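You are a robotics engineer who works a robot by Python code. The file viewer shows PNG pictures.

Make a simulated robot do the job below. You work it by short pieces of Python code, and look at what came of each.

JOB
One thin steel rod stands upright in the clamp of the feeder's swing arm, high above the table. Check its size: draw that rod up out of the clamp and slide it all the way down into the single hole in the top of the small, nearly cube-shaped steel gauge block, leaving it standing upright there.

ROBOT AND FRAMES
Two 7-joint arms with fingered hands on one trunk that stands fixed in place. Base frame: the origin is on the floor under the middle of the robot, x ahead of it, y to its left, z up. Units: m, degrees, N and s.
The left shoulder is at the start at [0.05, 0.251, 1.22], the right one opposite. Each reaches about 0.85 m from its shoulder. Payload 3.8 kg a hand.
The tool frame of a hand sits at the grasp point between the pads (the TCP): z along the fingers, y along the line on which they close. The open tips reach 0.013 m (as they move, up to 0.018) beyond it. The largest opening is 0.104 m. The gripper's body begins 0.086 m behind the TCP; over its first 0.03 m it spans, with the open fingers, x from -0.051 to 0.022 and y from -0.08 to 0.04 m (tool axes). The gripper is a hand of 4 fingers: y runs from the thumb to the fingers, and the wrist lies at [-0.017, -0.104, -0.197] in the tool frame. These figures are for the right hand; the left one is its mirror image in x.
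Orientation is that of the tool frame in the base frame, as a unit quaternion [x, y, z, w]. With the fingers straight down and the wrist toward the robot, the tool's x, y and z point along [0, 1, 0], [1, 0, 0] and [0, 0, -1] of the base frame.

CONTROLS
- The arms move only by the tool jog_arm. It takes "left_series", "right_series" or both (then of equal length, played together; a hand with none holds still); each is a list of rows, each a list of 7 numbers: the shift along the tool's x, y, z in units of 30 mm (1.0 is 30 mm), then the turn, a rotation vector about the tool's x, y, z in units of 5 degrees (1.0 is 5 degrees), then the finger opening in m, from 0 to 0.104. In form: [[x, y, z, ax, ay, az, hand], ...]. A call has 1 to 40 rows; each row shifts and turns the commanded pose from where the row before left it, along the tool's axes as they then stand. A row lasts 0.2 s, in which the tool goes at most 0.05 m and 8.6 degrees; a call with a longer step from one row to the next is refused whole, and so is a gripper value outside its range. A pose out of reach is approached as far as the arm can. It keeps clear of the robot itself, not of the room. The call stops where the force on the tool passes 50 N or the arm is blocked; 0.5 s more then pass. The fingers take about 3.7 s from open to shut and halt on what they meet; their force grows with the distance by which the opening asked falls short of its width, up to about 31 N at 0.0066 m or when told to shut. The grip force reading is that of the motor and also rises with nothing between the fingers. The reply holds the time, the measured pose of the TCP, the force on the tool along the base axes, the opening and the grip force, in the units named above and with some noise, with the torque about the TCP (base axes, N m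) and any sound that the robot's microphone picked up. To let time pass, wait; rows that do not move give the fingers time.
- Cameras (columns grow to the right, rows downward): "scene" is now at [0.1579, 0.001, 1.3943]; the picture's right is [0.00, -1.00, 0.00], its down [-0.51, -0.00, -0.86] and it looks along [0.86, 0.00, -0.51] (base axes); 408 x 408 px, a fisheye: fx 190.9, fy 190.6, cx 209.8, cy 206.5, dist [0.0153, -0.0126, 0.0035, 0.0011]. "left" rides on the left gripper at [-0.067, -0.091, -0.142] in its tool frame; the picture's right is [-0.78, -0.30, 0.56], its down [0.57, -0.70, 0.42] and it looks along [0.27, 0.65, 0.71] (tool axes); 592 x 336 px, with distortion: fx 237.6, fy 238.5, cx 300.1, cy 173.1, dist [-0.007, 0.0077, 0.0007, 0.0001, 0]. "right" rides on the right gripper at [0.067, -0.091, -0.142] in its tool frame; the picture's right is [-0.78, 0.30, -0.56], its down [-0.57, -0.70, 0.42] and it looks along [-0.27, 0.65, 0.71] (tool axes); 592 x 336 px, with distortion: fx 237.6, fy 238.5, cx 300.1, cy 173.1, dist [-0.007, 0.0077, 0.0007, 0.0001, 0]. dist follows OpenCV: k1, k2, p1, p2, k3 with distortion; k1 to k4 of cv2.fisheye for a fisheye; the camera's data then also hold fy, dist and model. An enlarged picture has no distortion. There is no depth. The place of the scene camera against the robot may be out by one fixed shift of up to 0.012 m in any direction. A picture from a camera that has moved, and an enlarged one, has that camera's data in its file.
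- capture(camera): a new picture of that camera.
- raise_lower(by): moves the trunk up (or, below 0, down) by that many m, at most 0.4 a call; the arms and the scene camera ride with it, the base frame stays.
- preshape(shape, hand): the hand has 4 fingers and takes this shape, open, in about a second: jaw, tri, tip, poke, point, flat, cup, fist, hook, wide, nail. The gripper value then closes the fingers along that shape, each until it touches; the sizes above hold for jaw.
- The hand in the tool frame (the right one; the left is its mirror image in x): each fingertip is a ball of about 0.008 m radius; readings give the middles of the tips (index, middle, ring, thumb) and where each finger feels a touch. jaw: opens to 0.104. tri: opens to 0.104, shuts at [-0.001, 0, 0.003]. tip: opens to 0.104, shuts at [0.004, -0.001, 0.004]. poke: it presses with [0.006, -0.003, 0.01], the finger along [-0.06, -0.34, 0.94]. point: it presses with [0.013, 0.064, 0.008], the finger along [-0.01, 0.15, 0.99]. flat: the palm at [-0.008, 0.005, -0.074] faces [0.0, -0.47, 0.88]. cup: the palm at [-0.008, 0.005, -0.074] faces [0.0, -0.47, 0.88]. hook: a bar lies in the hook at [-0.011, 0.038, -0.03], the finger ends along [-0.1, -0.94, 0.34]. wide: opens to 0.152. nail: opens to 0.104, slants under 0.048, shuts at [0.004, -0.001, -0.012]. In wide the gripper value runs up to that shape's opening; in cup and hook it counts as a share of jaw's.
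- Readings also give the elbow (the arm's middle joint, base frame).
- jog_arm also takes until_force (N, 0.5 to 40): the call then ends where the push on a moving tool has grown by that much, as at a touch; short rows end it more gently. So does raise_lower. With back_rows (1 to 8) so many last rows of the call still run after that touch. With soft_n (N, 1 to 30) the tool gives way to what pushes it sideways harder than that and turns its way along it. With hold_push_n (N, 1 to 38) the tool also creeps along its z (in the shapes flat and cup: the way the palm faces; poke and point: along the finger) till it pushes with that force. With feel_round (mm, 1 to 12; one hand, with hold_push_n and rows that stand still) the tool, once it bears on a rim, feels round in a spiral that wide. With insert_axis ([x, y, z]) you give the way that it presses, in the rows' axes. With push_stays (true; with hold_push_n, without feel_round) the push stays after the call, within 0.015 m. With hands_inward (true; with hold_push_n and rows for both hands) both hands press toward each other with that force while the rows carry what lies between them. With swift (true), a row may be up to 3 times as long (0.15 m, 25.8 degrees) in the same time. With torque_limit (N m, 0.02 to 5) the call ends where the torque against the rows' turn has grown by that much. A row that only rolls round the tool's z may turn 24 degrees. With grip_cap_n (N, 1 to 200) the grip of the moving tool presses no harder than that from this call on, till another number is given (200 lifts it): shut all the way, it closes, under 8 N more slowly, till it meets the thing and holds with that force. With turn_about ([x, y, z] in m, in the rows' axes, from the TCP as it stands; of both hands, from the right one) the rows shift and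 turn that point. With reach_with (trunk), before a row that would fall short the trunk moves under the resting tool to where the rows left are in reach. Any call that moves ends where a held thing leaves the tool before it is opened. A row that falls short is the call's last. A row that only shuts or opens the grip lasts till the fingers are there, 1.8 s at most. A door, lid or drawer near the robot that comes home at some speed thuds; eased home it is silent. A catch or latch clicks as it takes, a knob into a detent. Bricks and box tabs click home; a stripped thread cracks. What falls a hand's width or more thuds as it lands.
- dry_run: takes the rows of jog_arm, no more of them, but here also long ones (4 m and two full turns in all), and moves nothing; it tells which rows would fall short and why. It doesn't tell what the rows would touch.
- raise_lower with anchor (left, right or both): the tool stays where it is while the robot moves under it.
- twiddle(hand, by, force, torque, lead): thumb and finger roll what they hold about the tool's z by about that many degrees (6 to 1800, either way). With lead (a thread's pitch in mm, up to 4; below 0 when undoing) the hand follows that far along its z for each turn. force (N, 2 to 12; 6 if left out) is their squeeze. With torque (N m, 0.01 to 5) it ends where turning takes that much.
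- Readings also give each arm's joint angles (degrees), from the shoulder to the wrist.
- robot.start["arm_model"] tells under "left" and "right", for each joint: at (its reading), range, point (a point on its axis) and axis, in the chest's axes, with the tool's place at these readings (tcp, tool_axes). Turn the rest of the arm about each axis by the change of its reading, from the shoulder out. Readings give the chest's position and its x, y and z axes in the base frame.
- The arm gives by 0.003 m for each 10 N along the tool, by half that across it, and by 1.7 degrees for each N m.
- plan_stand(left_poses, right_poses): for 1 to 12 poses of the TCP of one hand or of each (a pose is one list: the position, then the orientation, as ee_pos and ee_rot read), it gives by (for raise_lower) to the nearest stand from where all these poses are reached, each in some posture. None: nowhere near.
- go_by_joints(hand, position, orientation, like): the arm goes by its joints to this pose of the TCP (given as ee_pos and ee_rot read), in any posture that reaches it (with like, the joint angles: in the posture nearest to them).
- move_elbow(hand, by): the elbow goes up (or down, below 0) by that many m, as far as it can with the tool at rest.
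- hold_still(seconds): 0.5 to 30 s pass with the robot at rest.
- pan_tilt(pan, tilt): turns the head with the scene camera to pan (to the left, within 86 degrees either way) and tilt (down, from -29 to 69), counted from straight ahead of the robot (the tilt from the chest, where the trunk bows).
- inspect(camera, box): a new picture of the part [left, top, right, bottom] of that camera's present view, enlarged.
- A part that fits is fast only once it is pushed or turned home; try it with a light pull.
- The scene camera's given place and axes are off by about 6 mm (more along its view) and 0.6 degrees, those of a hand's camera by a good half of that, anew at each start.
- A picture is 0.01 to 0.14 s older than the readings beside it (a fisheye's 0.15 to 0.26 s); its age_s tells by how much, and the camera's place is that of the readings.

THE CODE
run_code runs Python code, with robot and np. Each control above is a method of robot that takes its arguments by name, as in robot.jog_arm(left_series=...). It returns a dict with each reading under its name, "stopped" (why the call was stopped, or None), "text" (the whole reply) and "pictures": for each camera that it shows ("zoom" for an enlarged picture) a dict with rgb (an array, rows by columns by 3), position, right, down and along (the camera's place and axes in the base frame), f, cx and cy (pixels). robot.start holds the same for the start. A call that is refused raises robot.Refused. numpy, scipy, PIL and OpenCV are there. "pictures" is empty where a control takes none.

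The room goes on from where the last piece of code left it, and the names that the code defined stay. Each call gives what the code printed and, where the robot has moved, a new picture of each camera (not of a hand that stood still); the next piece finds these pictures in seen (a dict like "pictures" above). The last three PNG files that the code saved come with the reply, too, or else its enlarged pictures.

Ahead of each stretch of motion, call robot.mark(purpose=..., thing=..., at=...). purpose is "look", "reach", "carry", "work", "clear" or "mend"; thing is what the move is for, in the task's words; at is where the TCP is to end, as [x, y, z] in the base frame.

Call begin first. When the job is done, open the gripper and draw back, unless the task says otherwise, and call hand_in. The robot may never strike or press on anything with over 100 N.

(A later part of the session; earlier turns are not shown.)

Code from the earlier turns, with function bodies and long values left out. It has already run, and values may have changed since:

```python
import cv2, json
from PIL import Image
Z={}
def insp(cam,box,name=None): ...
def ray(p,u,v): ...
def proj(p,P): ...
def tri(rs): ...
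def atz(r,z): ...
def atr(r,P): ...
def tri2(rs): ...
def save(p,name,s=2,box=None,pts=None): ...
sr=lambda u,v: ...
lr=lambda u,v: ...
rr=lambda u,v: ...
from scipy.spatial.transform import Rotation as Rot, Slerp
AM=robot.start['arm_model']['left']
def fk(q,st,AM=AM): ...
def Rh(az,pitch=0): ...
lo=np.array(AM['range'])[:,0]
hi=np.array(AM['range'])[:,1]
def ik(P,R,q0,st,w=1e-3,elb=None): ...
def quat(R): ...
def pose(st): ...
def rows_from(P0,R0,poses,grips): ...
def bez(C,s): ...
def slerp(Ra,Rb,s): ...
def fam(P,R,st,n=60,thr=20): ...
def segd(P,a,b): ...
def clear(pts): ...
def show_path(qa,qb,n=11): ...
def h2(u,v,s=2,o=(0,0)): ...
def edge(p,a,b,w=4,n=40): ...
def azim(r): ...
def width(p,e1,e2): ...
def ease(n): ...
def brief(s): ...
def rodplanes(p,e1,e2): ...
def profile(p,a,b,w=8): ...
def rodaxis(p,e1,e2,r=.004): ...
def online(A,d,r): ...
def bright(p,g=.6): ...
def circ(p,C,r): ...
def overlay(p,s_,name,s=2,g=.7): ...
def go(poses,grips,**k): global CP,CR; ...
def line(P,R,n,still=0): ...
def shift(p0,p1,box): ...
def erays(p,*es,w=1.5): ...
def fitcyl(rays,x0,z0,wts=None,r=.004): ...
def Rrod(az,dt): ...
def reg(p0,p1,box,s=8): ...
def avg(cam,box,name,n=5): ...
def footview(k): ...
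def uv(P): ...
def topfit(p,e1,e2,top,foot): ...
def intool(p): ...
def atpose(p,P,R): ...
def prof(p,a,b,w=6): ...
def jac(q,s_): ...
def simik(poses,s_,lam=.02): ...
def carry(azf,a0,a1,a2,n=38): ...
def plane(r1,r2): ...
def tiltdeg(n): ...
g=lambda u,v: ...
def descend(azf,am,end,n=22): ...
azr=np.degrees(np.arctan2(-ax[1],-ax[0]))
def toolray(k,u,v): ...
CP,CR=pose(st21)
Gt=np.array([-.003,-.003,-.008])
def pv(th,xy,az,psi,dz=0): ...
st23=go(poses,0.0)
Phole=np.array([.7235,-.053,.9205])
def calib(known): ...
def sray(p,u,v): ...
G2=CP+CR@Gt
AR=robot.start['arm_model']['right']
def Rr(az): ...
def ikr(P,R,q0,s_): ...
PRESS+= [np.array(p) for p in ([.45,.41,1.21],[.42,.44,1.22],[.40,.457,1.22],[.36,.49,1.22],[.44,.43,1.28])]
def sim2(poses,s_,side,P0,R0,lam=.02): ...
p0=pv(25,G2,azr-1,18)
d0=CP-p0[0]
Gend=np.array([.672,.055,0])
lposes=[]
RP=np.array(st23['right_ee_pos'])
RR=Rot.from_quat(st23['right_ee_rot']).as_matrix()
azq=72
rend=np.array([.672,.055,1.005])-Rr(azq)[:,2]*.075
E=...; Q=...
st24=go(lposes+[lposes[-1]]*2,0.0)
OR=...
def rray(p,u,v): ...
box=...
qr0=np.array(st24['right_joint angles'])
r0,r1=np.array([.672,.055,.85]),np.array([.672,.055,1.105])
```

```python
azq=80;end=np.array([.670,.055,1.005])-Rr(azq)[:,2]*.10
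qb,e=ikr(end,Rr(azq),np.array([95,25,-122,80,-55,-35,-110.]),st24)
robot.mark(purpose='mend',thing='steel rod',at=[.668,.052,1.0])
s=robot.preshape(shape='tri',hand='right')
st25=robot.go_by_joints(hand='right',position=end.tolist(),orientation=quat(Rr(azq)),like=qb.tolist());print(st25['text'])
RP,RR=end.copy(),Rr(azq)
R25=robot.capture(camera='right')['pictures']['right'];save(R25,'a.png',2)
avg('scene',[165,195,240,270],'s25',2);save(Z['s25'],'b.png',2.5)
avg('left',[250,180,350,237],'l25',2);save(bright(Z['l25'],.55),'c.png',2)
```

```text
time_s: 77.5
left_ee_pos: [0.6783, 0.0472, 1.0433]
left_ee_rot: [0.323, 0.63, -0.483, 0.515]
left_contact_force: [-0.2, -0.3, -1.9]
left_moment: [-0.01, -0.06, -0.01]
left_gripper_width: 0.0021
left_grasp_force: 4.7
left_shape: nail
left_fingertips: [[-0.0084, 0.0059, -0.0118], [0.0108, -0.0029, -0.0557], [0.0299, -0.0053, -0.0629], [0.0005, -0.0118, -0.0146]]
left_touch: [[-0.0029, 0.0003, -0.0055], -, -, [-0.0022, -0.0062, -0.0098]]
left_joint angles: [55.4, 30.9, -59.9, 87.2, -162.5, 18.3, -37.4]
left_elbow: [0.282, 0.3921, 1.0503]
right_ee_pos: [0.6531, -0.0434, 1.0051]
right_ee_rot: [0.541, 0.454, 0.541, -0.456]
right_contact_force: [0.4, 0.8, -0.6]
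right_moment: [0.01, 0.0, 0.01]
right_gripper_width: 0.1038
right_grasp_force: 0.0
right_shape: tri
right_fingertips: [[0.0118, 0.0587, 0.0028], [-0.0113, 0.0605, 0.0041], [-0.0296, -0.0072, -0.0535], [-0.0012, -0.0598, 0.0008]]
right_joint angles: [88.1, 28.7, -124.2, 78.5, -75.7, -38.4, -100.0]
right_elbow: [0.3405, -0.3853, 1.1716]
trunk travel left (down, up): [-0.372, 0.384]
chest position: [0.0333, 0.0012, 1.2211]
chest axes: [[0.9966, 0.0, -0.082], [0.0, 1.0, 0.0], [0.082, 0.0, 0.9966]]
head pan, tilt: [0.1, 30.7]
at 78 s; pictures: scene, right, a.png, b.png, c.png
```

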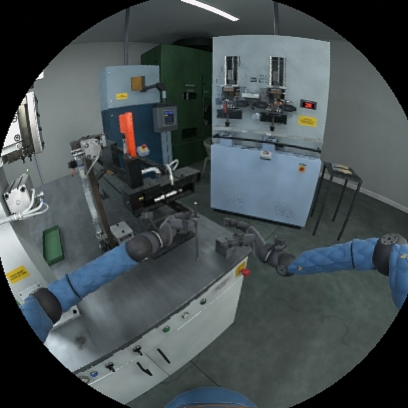

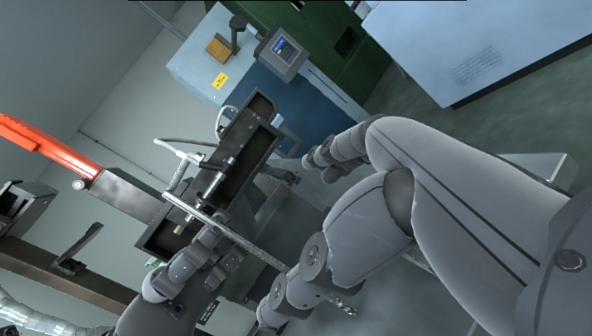

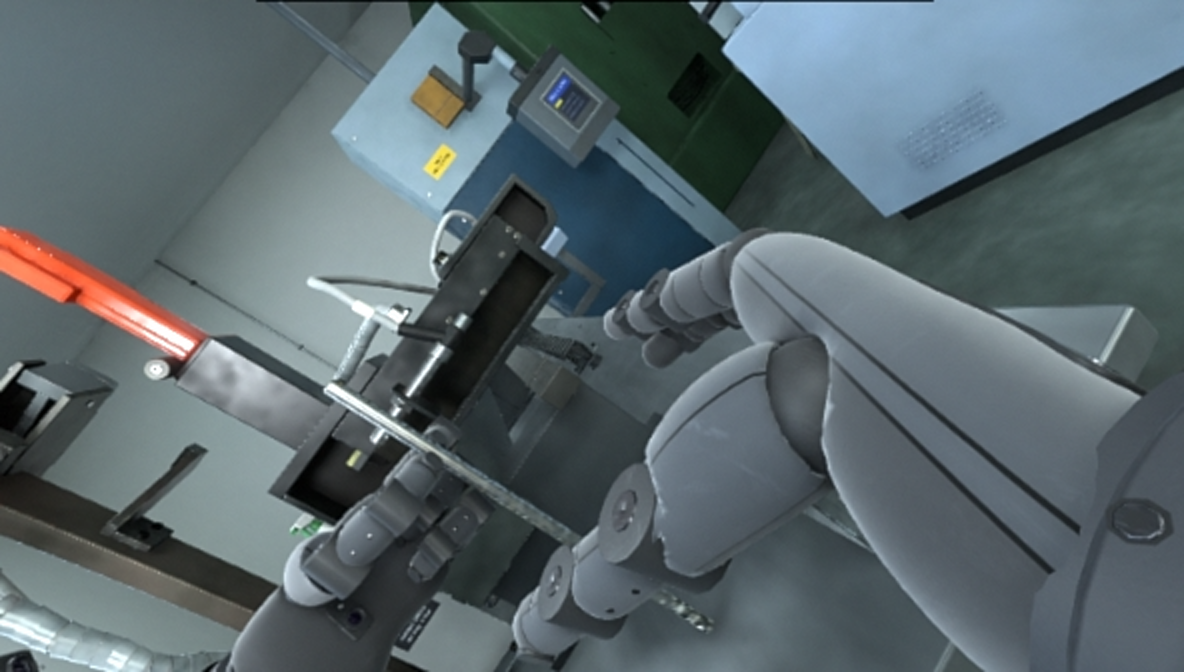

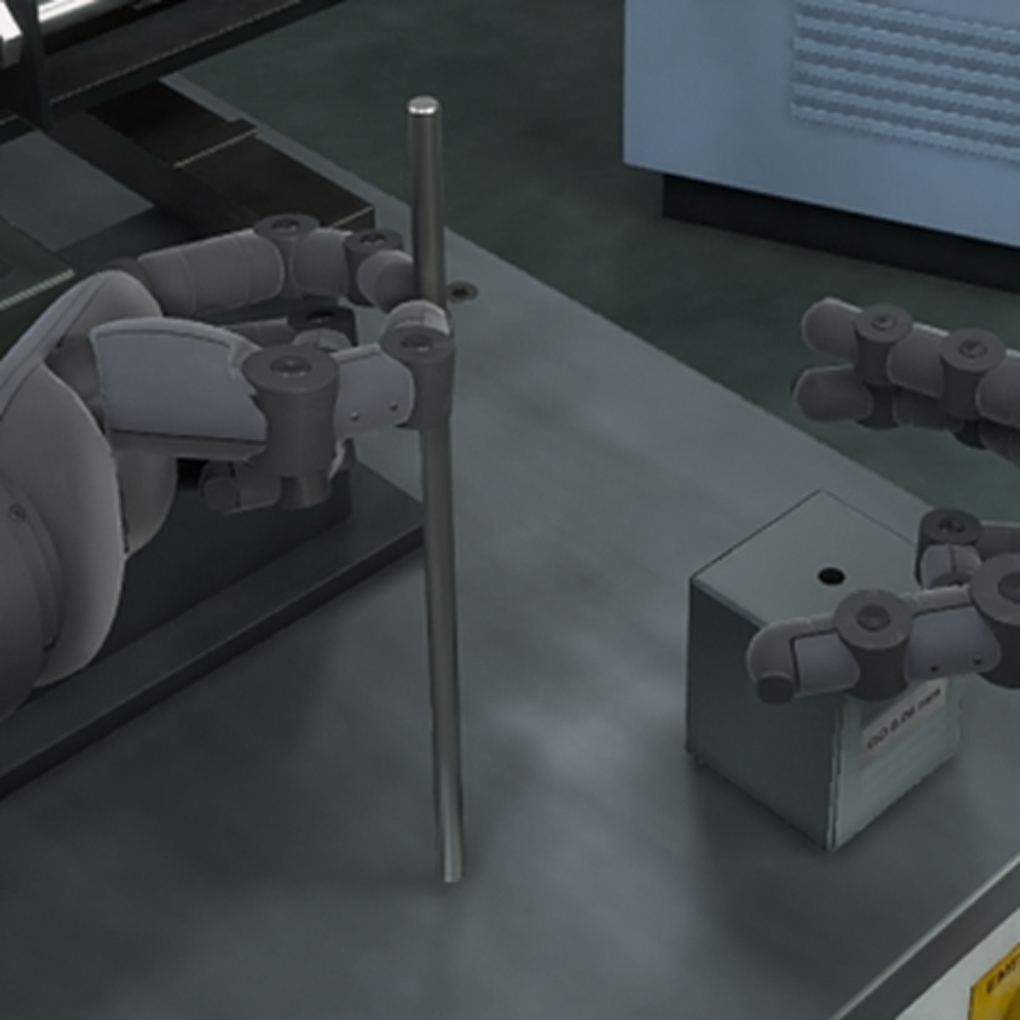

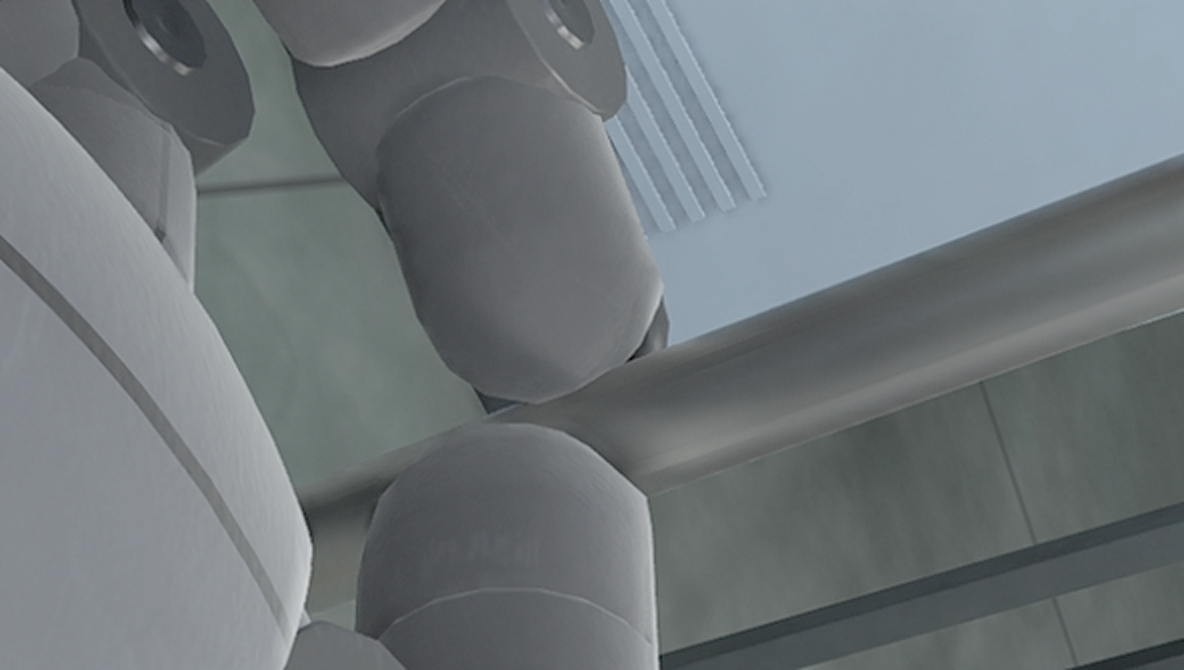

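```python
tips=[RP+RR@np.array(f) for f in st25['right_fingertips']]
OS2=calib([(ray(Z['s25'],*g(829,326)),tips[0]),(ray(Z['s25'],*g(821,394)),tips[1]),(ray(Z['s25'],*g(779,656)),tips[3])])
for k,(u,v) in zip((0,1,3),[(829,326),(821,394),(779,656)]):
    o,d=sray(Z['s25'],*g(u,v));w=tips[k]-o;print('miss',(w-d*(w@d))*1000)
avg('right',[150,180,250,237],'r25_top',2);avg('right',[285,275,385,332],'r25_foot',2)
save(Z['r25_top'],'a.png',2);save(Z['r25_foot'],'b.png',2);print(R25['position'],RP+RR@[.067,-.091,-.1415])
```

```text
[-0.0001  0.0069  0.0074] 0.8827543208742572
miss [-0.7071 -4.1534 -0.3837]
miss [-0.0907 -4.225   0.4691]
miss [-1.1049 -5.3529 -0.69  ]
[ 0.5384 -0.1689  1.0717] [ 0.5384 -0.167   1.072 ]
at 78 s; pictures: a.png, b.png
```

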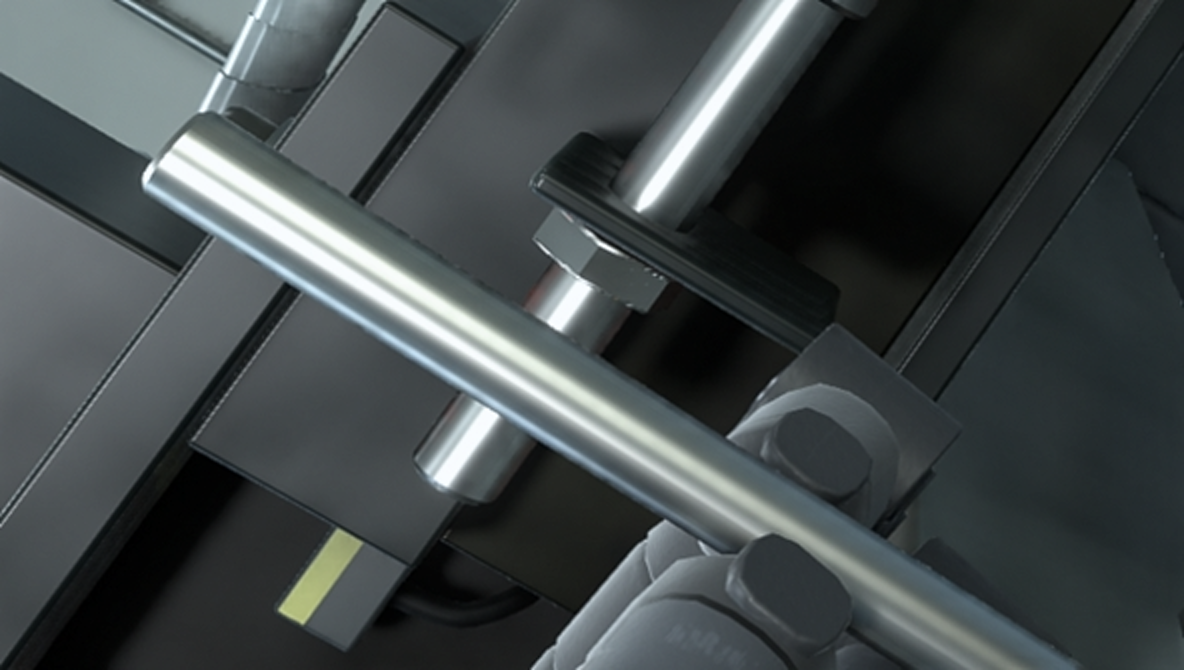

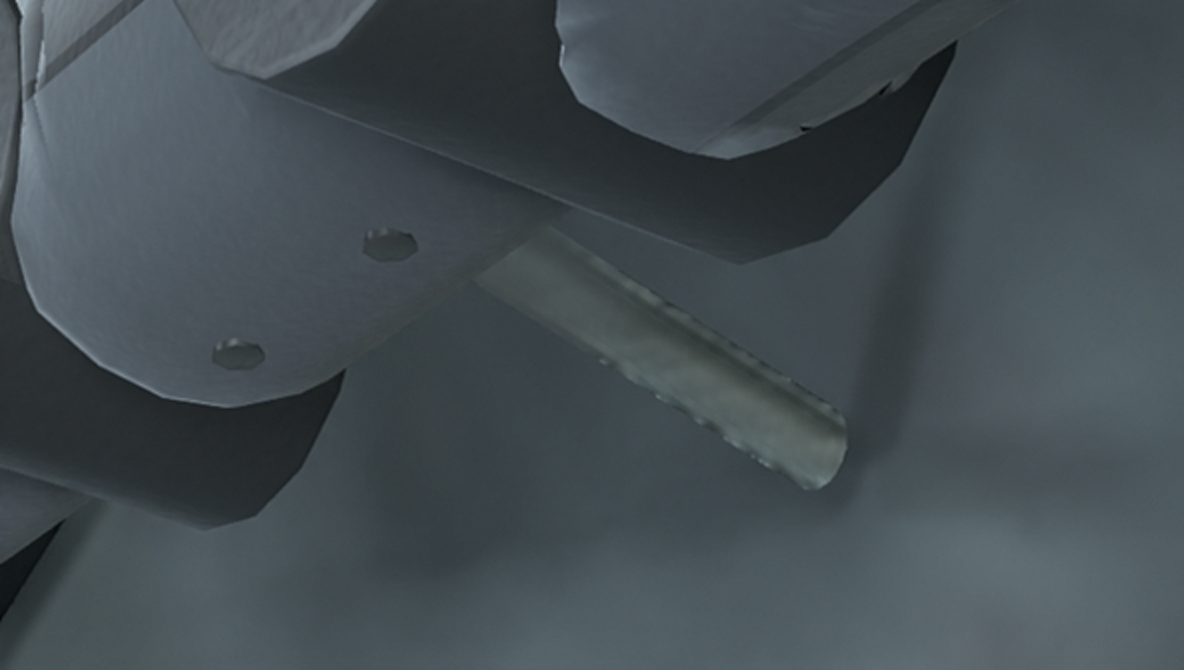

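```python
OS=OS2.copy()
Phole=atz(sray(Z['s25'],*g(831.5,576)),.9205);print('hole',Phole)
T,e1=tri([sray(Z['s25'],*g(423.5,104)),ray(Z['r25_top'],*h2(173,149))]);F,e2=tri([sray(Z['s25'],*g(453,874)),ray(Z['r25_foot'],*h2(822,451))])
print(T,e1,F,e2,np.linalg.norm(T-F))
def axis2(a1,a2,b1,b2,z=1.0):
    n1,n2=plane(a1,a2),plane(b1,b2);d=np.cross(n1,n2);d/=np.linalg.norm(d);d*=np.sign(d[2])
    return np.linalg.solve(np.array([n1,n2,[0,0,1]]),[n1@a1[0],n2@b1[0],z]),d
A,d=axis2(sray(Z['s25'],*g(423.5,104)),sray(Z['s25'],*g(453,874)),ray(Z['r25_top'],*h2(173,149)),ray(Z['r25_foot'],*h2(822,451)),.995);print(A,d,A+d*.053,CP+CR@Gt)
def align(R,v,w):
    a=np.cross(R@v,w);s=np.linalg.norm(a);return Rot.from_rotvec(a/max(s,1e-12)*np.arcsin(s)).as_matrix()@R
def gor(poses,grips,**k):
    global RP,RR
    if np.isscalar(grips): grips=[grips]*len(poses)
    s=robot.jog_arm(right_series=rows_from(RP,RR,poses,grips),**k)
    if s['stopped']: RP=np.array(s['right_ee_pos']);RR=Rot.from_quat(s['right_ee_rot']).as_matrix()
    else: RP,RR=poses[-1][0].copy(),poses[-1][1].copy()
    return s
def briefr(s):
    print('stopped',s['stopped'],'t',s.get('time_s'))
    for l in s['text'].split('\n'):
        if not l.startswith(('head','trunk','chest axes','time_s','left_shape','left_ee','left_j','left_el','left_mo','left_con','right_shape','right joints','left joints')): print(' ',l)
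Rq=align(Rr(76),np.array([1.,0,0]),d);Pq=A-Rq[:,2]*.002
# gap to the left hand's curled fingers
lp=[CP+CR@np.array(v) for v in ([.03,.02,-.02],[.03,-.005,-.03],[.011,.02,-.015],[.011,-.003,-.028],[0,-.03,-.012])]
rp=[Pq+Rq@np.array(v) for v in ([.009,.022,.004],[-.011,.022,.004],[0,-.022,.003],[.01,.04,.004])]
print(np.array([[np.linalg.norm(a-b) for a in lp] for b in rp]).min())
rposes=[(bez([RP,Pq-Rq[:,2]*.04,Pq],s),slerp(RR,Rq,s)) for s in ease(16)]
Q,E=sim2(rposes,st25,'right',RP,RR);print(Q[-1].round(0),E.max(),robot.dry_run(right_series=rows_from(RP,RR,rposes,[.05]*40))['text'])
```

```text
hole [ 0.7204 -0.0571  0.9205]
[0.6767 0.0542 1.1039] [2.1, 2.1] [0.6677 0.0535 0.8495] [2.4, 2.4] 0.2545838607346908
[0.6712 0.0535 0.995 ] [ 0.0308 -0.0034  0.9995] [0.6729 0.0533 1.048 ] [0.672  0.055  1.0482]
0.024896669544899552
[  84.   15. -119.   70.  -57.  -36. -115.] 2.1403729690912593e-06 every row is in reach
right fingertips at the last pose, as now bent (base frame): [[0.729, 0.04, 1.005], [0.73, 0.041, 0.982], [0.65, 0.001, 0.966], [0.613, 0.067, 0.997]]
at 78 s; pictures: scene
```

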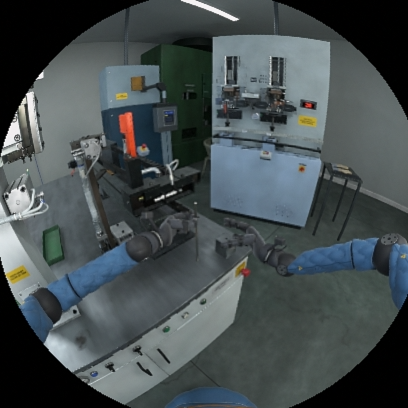

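```python
Pq=A-d*.005+[-.0004,.0008,0]-Rq[:,2]*.002
rposes=[(bez([RP,Pq-Rq[:,2]*.04,Pq],s),slerp(RR,Rq,s)) for s in ease(17)]
robot.mark(purpose='mend',thing='steel rod',at=Pq.tolist())
st26=gor(rposes,np.linspace(.1,.02,17));briefr(st26)
def overlay_r(p,s_,name,s=2,g_=.7,off=0):
    im=cv2.resize(bright(p,g_),None,fx=s,fy=s,interpolation=cv2.INTER_CUBIC)
    for f,c in zip(s_['right_fingertips'],[(255,0,0),(0,255,0),(0,128,255),(255,255,0)]):
        for u,v in circ(p,RP+RR@np.array(f)-off,.008): cv2.circle(im,(int(round((u+.5)*s-.5)),int(round((v+.5)*s-.5))),1,c,-1)
    Image.fromarray(im).save(name)
def rcam(p): q=dict(p);q['position']=RP+RR@[.067,-.091,-.1415];return q
avg('right',[247,190,347,247],'r26',2);overlay_r(rcam(Z['r26']),st26,'a.png')
avg('scene',[182,217,216,251],'s26',3);overlay_r(Z['s26'],st26,'b.png',2.5,.7,OS)
save(robot.capture(camera='left')['pictures']['left'],'c.png',2)
```

```text
stopped None t 81.4
  left_gripper_width: 0.0021
  left_grasp_force: 4.8
  left_fingertips: [[-0.0084, 0.0059, -0.0118], [0.0108, -0.0029, -0.0557], [0.0299, -0.0053, -0.0629], [0.0005, -0.0118, -0.0146]]
  left_touch: [[-0.0024, 0.001, -0.0062], -, -, [-0.0028, -0.0057, -0.0096]]
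  right_ee_pos: [0.6691, 0.053, 0.9896]
  right_ee_rot: [0.567, 0.426, 0.548, -0.444]
  right_contact_force: [0.0, 0.1, -0.1]
  right_moment: [0.0, 0.01, 0.03]
  right_gripper_width: 0.0189
  right_grasp_force: 0.0
  right_fingertips: [[0.0074, 0.016, 0.0026], [-0.0115, 0.0139, 0.0035], [-0.0296, -0.0072, -0.0535], [0.0005, -0.0138, 0.0022]]
  right_joint angles: [83.8, 14.4, -119.9, 69.8, -56.6, -37.2, -115.1]
  right_elbow: [0.3612, -0.3026, 1.1466]
  chest position: [0.0341, 0.0017, 1.221]
at 81 s; pictures: scene, right, a.png, b.png, c.png
```

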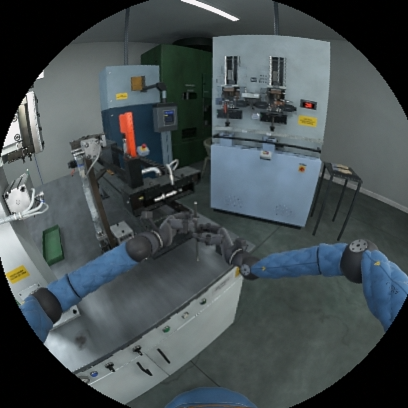

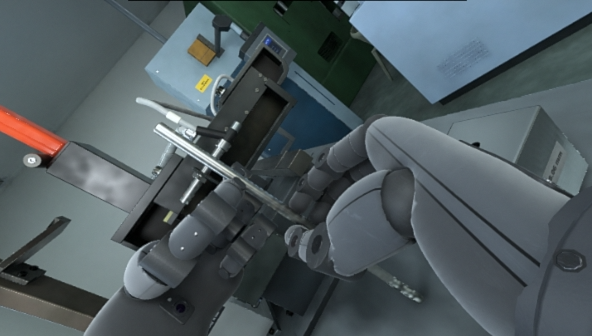

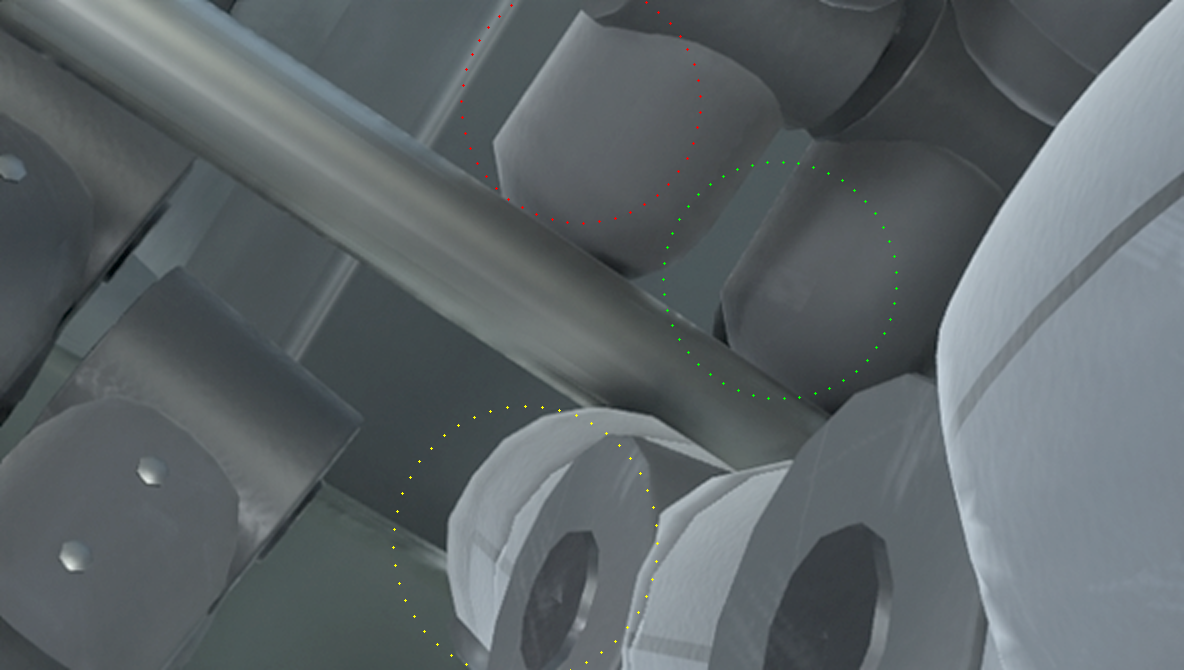

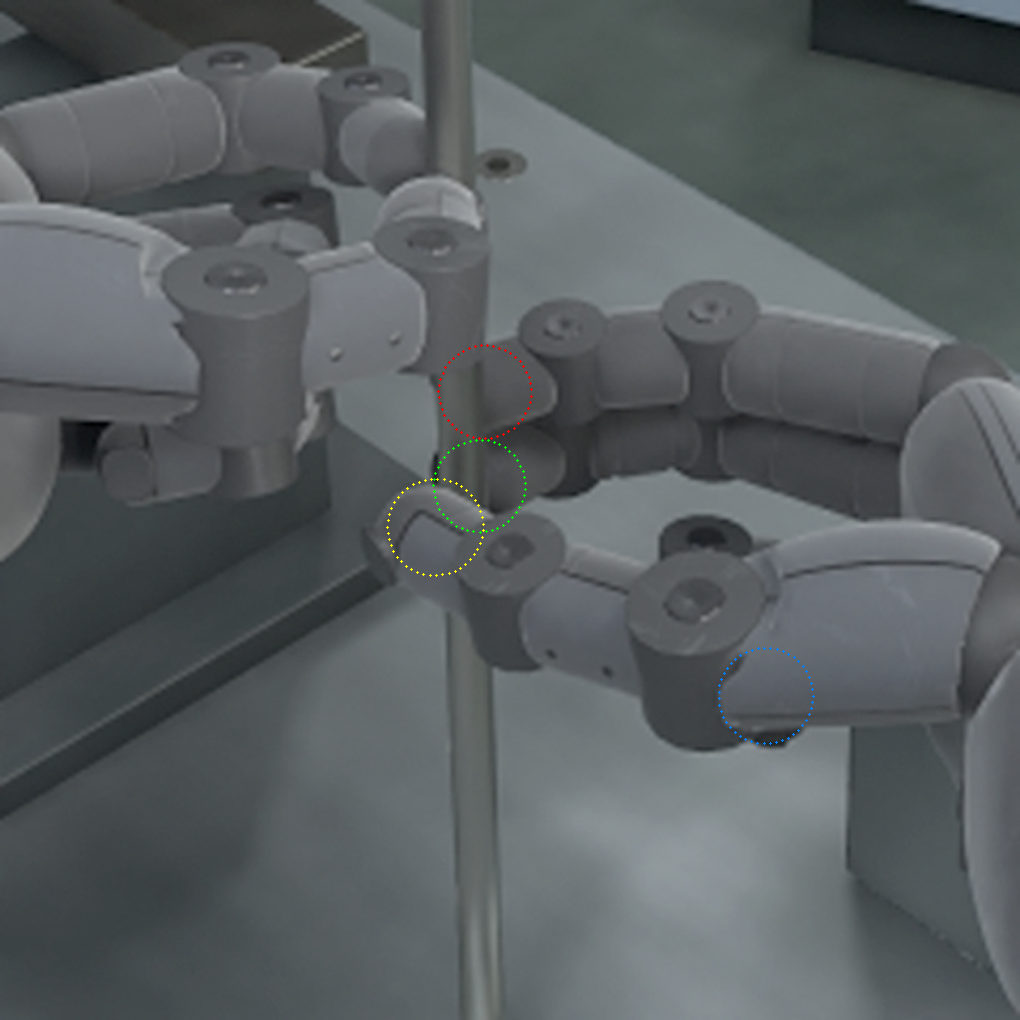

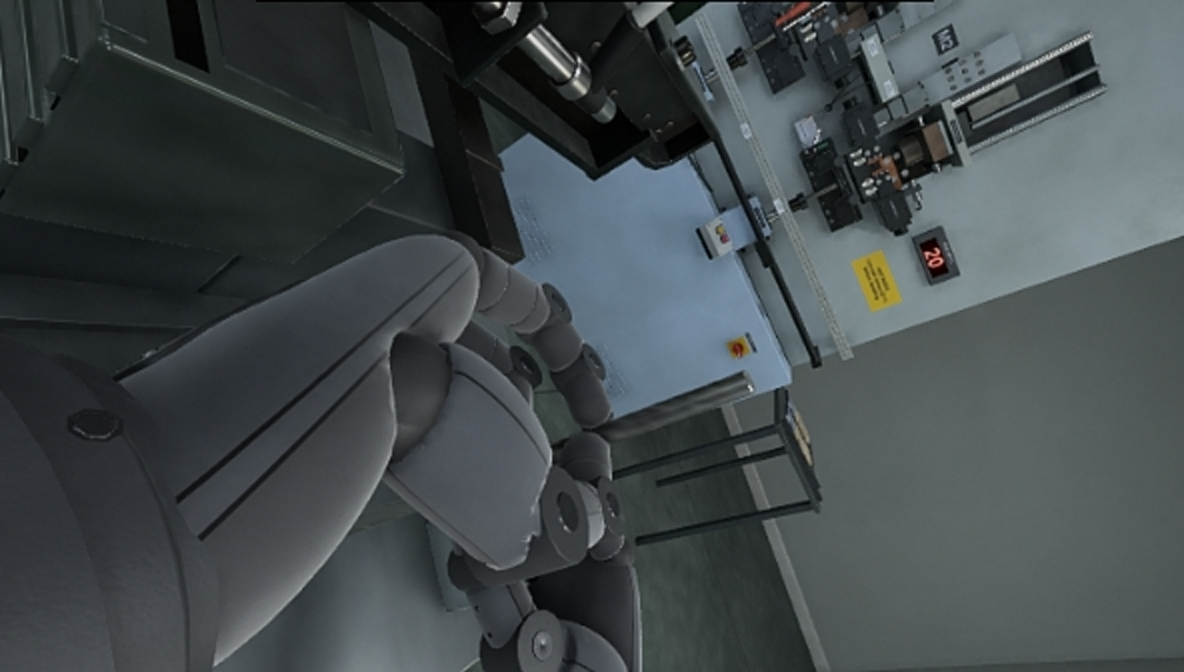

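```python
tgt=RP-RR[:,2]*.0022-RR[:,1]*.0003
robot.mark(purpose='mend',thing='steel rod',at=tgt.tolist())
st27=gor([(tgt,RR)]*7,[.02,.02]+[0]*5,grip_cap_n=7);briefr(st27)
avg('right',[247,190,347,247],'r27',2);save(bright(Z['r27'],.7),'a.png',2)
avg('scene',[182,217,216,251],'s27',3);overlay_r(Z['s27'],st27,'b.png',2.5,.7,OS)
avg('right',[140,110,240,167],'r27_top',2);save(Z['r27_top'],'c.png',2)
```

```text
stopped None t 83.9
  left_mean force: [-0.18, -0.24, -0.98]
  left_gripper_width: 0.0021
  left_grasp_force: 4.8
  left_fingertips: [[-0.0084, 0.0059, -0.0118], [0.0108, -0.0029, -0.0557], [0.0299, -0.0053, -0.0629], [0.0005, -0.0118, -0.0146]]
  left_touch: [[-0.0033, 0.0016, -0.0061], -, -, [-0.002, -0.0057, -0.0089]]
  right_ee_pos: [0.6687, 0.0512, 0.991]
  right_ee_rot: [0.566, 0.427, 0.549, -0.443]
  right_contact_force: [0.5, 0.1, -0.4]
  right_mean force: [0.14, 0.02, 0.19]
  right_moment: [0.01, -0.01, -0.03]
  right_gripper_width: 0.004
  right_grasp_force: 7.4
  right_fingertips: [[0.0081, 0.0101, 0.0037], [-0.0103, 0.0106, 0.0045], [-0.03, -0.0064, -0.0633], [-0.0006, -0.0107, 0.0028]]
  right_touch: [[0.0084, 0.0043, 0.0043], [-0.0108, 0.0041, 0.0038], -, [-0.0006, -0.0039, 0.003]]
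  right_joint angles: [83.9, 14.8, -120.0, 70.3, -56.5, -37.3, -115.2]
  right_elbow: [0.3631, -0.3107, 1.1485]
  chest position: [0.0341, 0.0016, 1.221]
at 84 s; pictures: scene, right, a.png, b.png, c.png
```

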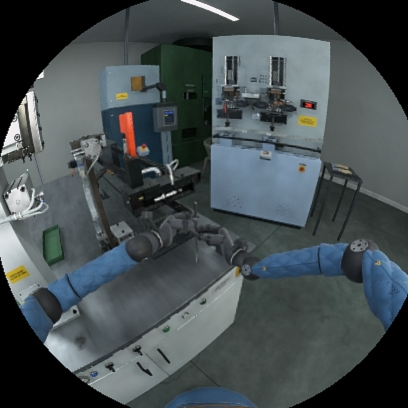

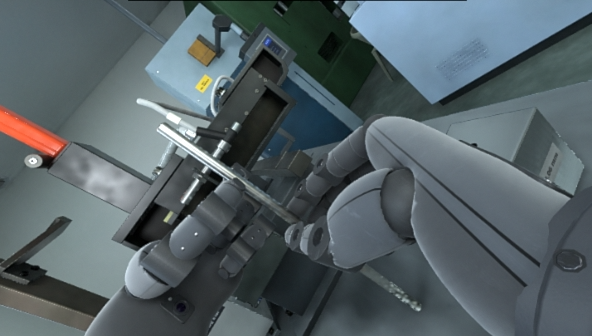

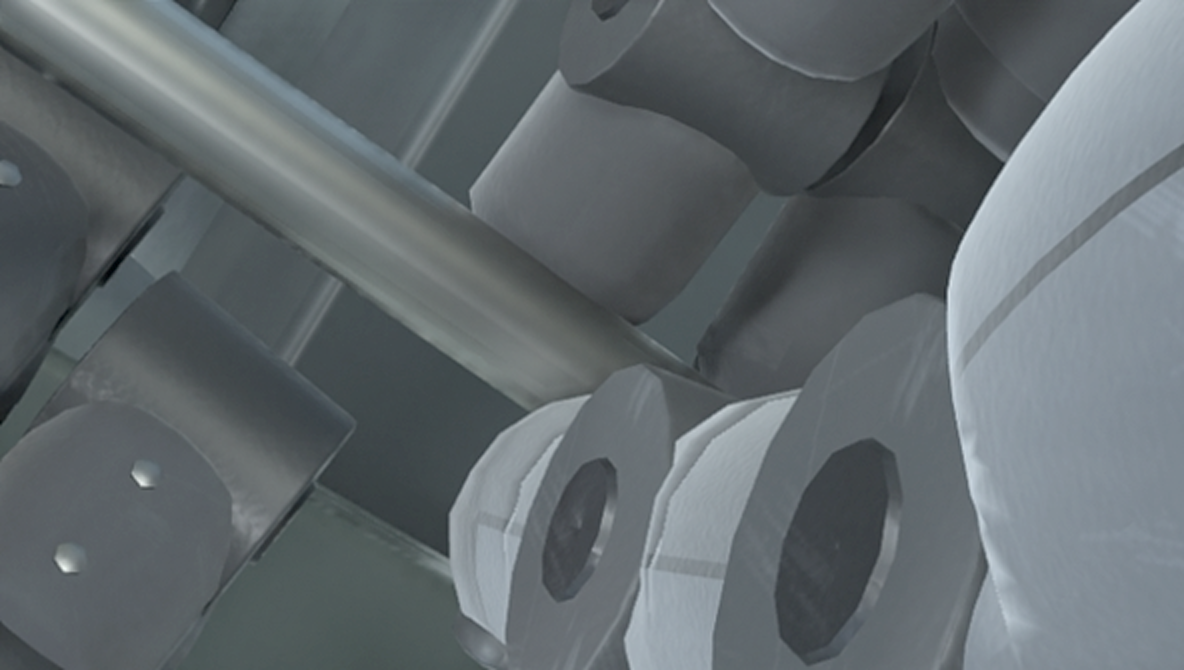

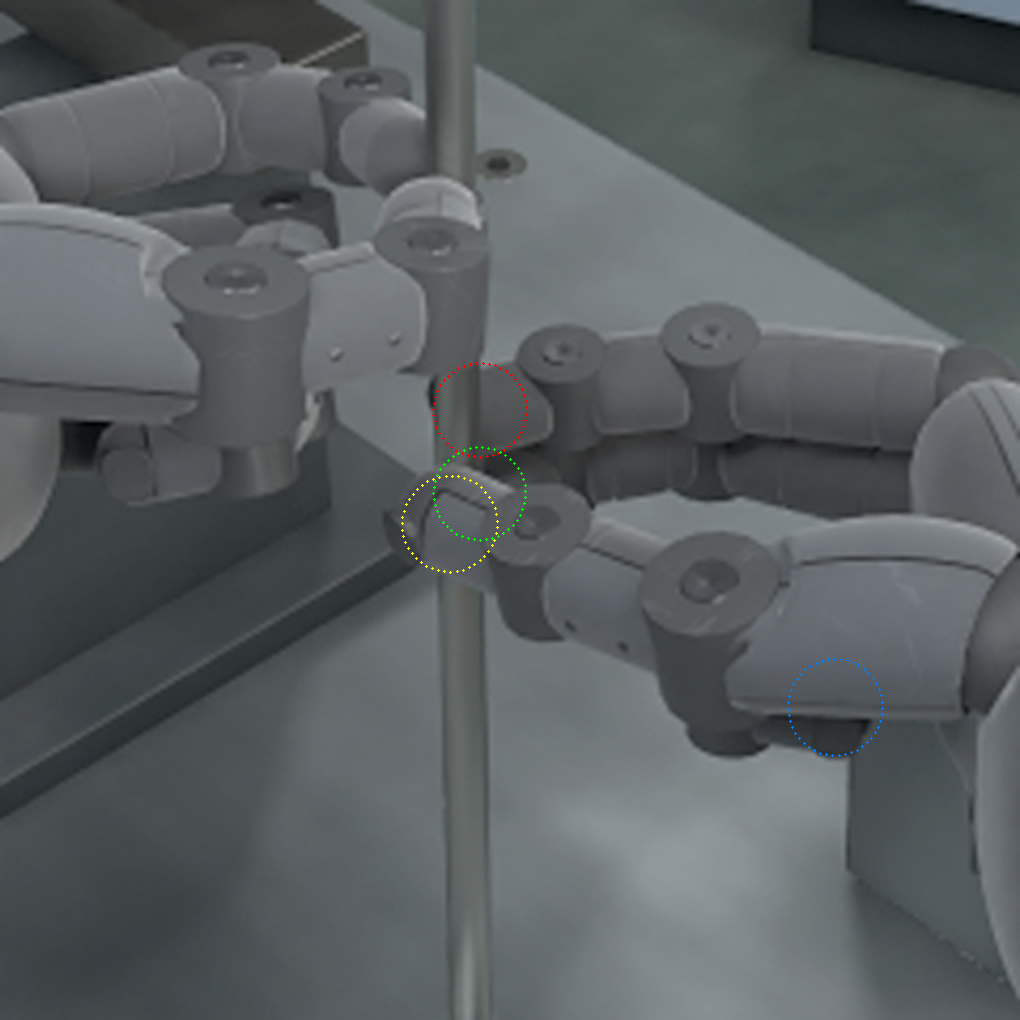

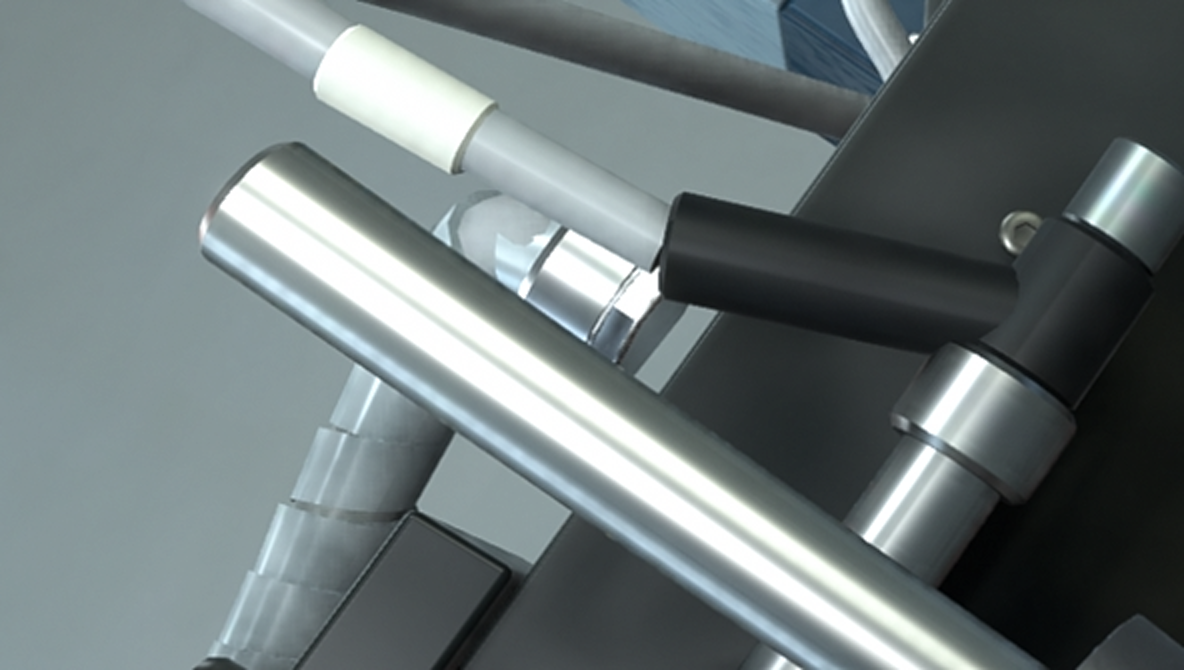

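```python
L=robot.capture(camera='left')['pictures']['left']
tgt=CP+np.array([-.05,.055,.015]);Rt=Rot.from_euler('z',9,degrees=True).as_matrix()@CR
print(proj(atpose(L,CP,CR),[Phole]),proj(atpose(L,tgt,Rt),[Phole]))
for yaw in (9,12,15,18,21):
    Rt=Rot.from_euler('z',yaw,degrees=True).as_matrix()@CR;u=proj(atpose(L,tgt,Rt),[Phole])[0];print(yaw,u)
    if u[1]>312: break
poses=[(CP,CR)]*2+[(bez([CP,CP-CR[:,2]*.035+[0,0,.005],tgt],s),slerp(CR,Rt,s)) for s in ease(10)]
r=robot.dry_run(left_series=rows_from(CP,CR,poses,[.025]*40));print(r['text'])
Q,E=sim2(poses,st27,'left',CP,CR);print(Q[-1].round(0),E.max(),fk(Q[-1],st27)[2][[3,5]])
```

```text
[[270.3398 266.2211]] [[292.5023 275.2465]]
9 [292.5023 275.2465]
12 [292.8268 281.9768]
15 [292.9673 288.8698]
18 [292.915  295.9345]
21 [292.6597 303.1805]
left hand would fall short: row 9, 10, 11 (row 9: the arm would meet the robot's body; short by 0.004 m and 1.0 degrees; another posture of the arm reaches the last pose; with reach_with the robot looks for a place from which the rows are in reach)
left fingertips at the last pose, as now bent (base frame): [[0.625, 0.118, 1.064], [0.586, 0.142, 1.048], [0.576, 0.143, 1.03], [0.609, 0.106, 1.061]]
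[  19.  -14.   -1.  111. -164.   48.  -97.] 0.04848043806049703 [[0.157  0.1727 0.9251]
 [0.4162 0.1859 1.0737]]
at 84 s; pictures: scene
```

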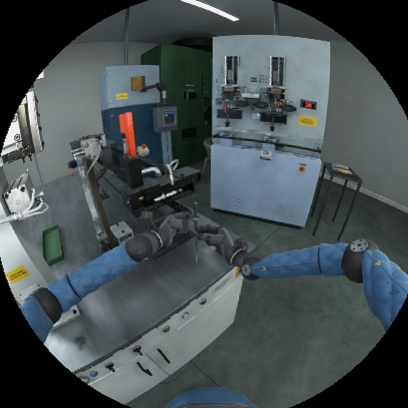

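```python
tgt=CP+np.array([-.035,.06,.01]);hy=np.cross([0,0,1.],CR[:,2]);hy/=np.linalg.norm(hy)
Rt=Rot.from_rotvec(hy*np.radians(14)).as_matrix()@CR;print(proj(atpose(L,tgt,Rt),[Phole,Phole+[0,0,.25]]))
poses=[(CP,CR)]*3+[(bez([CP,CP-CR[:,2]*.035+[0,0,.004],tgt],s),slerp(CR,Rt,s)) for s in ease(9)]
r=robot.dry_run(left_series=rows_from(CP,CR,poses,[.022]*40));print(r['text'])
Q,E=sim2(poses,st27,'left',CP,CR);clr=min(clear(fk(q,st27)[2]) for q in Q);print(Q[-1].round(0),E.max(),fk(Q[-1],st27)[2][[3,5]],clr)
assert r['text'].startswith('every row') and clr>.085
robot.mark(purpose='clear',thing='steel rod',at=tgt.tolist())
st28=go(poses,.022);briefr(st28)
def rviews(k):
    avg('right',[140,110,240,167],'r%s_top'%k,2);avg('right',[360,279,460,336],'r%s_foot'%k,2)
    save(np.vstack([Z['r%s_top'%k]['rgb'][:170],bright(Z['r%s_foot'%k],.8)]),'a.png',2)
rviews('28')
avg('scene',[165,195,240,270],'s28',3);save(Z['s28'],'b.png',2.5)
avg('right',[247,190,347,247],'r28',2);save(bright(Z['r28'],.7),'c.png',2)
```

```text
[[328.1847 262.2624]
 [522.618  202.2788]]
every row is in reach
left fingertips at the last pose, as now bent (base frame): [[0.646, 0.12, 1.061], [0.617, 0.16, 1.057], [0.607, 0.168, 1.041], [0.627, 0.116, 1.059]]
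[  51.   40.  -49.  101. -141.   38.  -64.] 0.00011829427299523494 [[0.2547 0.4409 1.0556]
 [0.4772 0.2502 1.1153]] 0.157
stopped None t 87.4
  left_gripper_width: 0.022
  left_grasp_force: 0.0
  left_fingertips: [[-0.0091, 0.0181, -0.0127], [0.0111, -0.0043, -0.0461], [0.0298, -0.0077, -0.0537], [-0.0005, -0.0198, -0.0128]]
  right_ee_pos: [0.6687, 0.0514, 0.9908]
  right_ee_rot: [0.567, 0.426, 0.548, -0.443]
  right_contact_force: [0.7, 0.3, -0.1]
  right_moment: [0.05, -0.01, 0.01]
  right_gripper_width: 0.004
  right_grasp_force: 6.7
  right_fingertips: [[0.0081, 0.0101, 0.0037], [-0.0112, 0.0099, 0.0019], [-0.0301, -0.0047, -0.0643], [-0.0006, -0.0107, 0.0028]]
  right_touch: [[0.0079, 0.0043, 0.0039], [-0.0107, 0.0041, 0.0032], -, [-0.0002, -0.0046, 0.0025]]
  right_joint angles: [83.8, 14.8, -120.0, 70.1, -56.7, -37.3, -115.1]
  right_elbow: [0.3594, -0.3092, 1.1454]
  chest position: [0.0338, 0.0019, 1.2215]
at 87 s; pictures: scene, left, a.png, b.png, c.png
```

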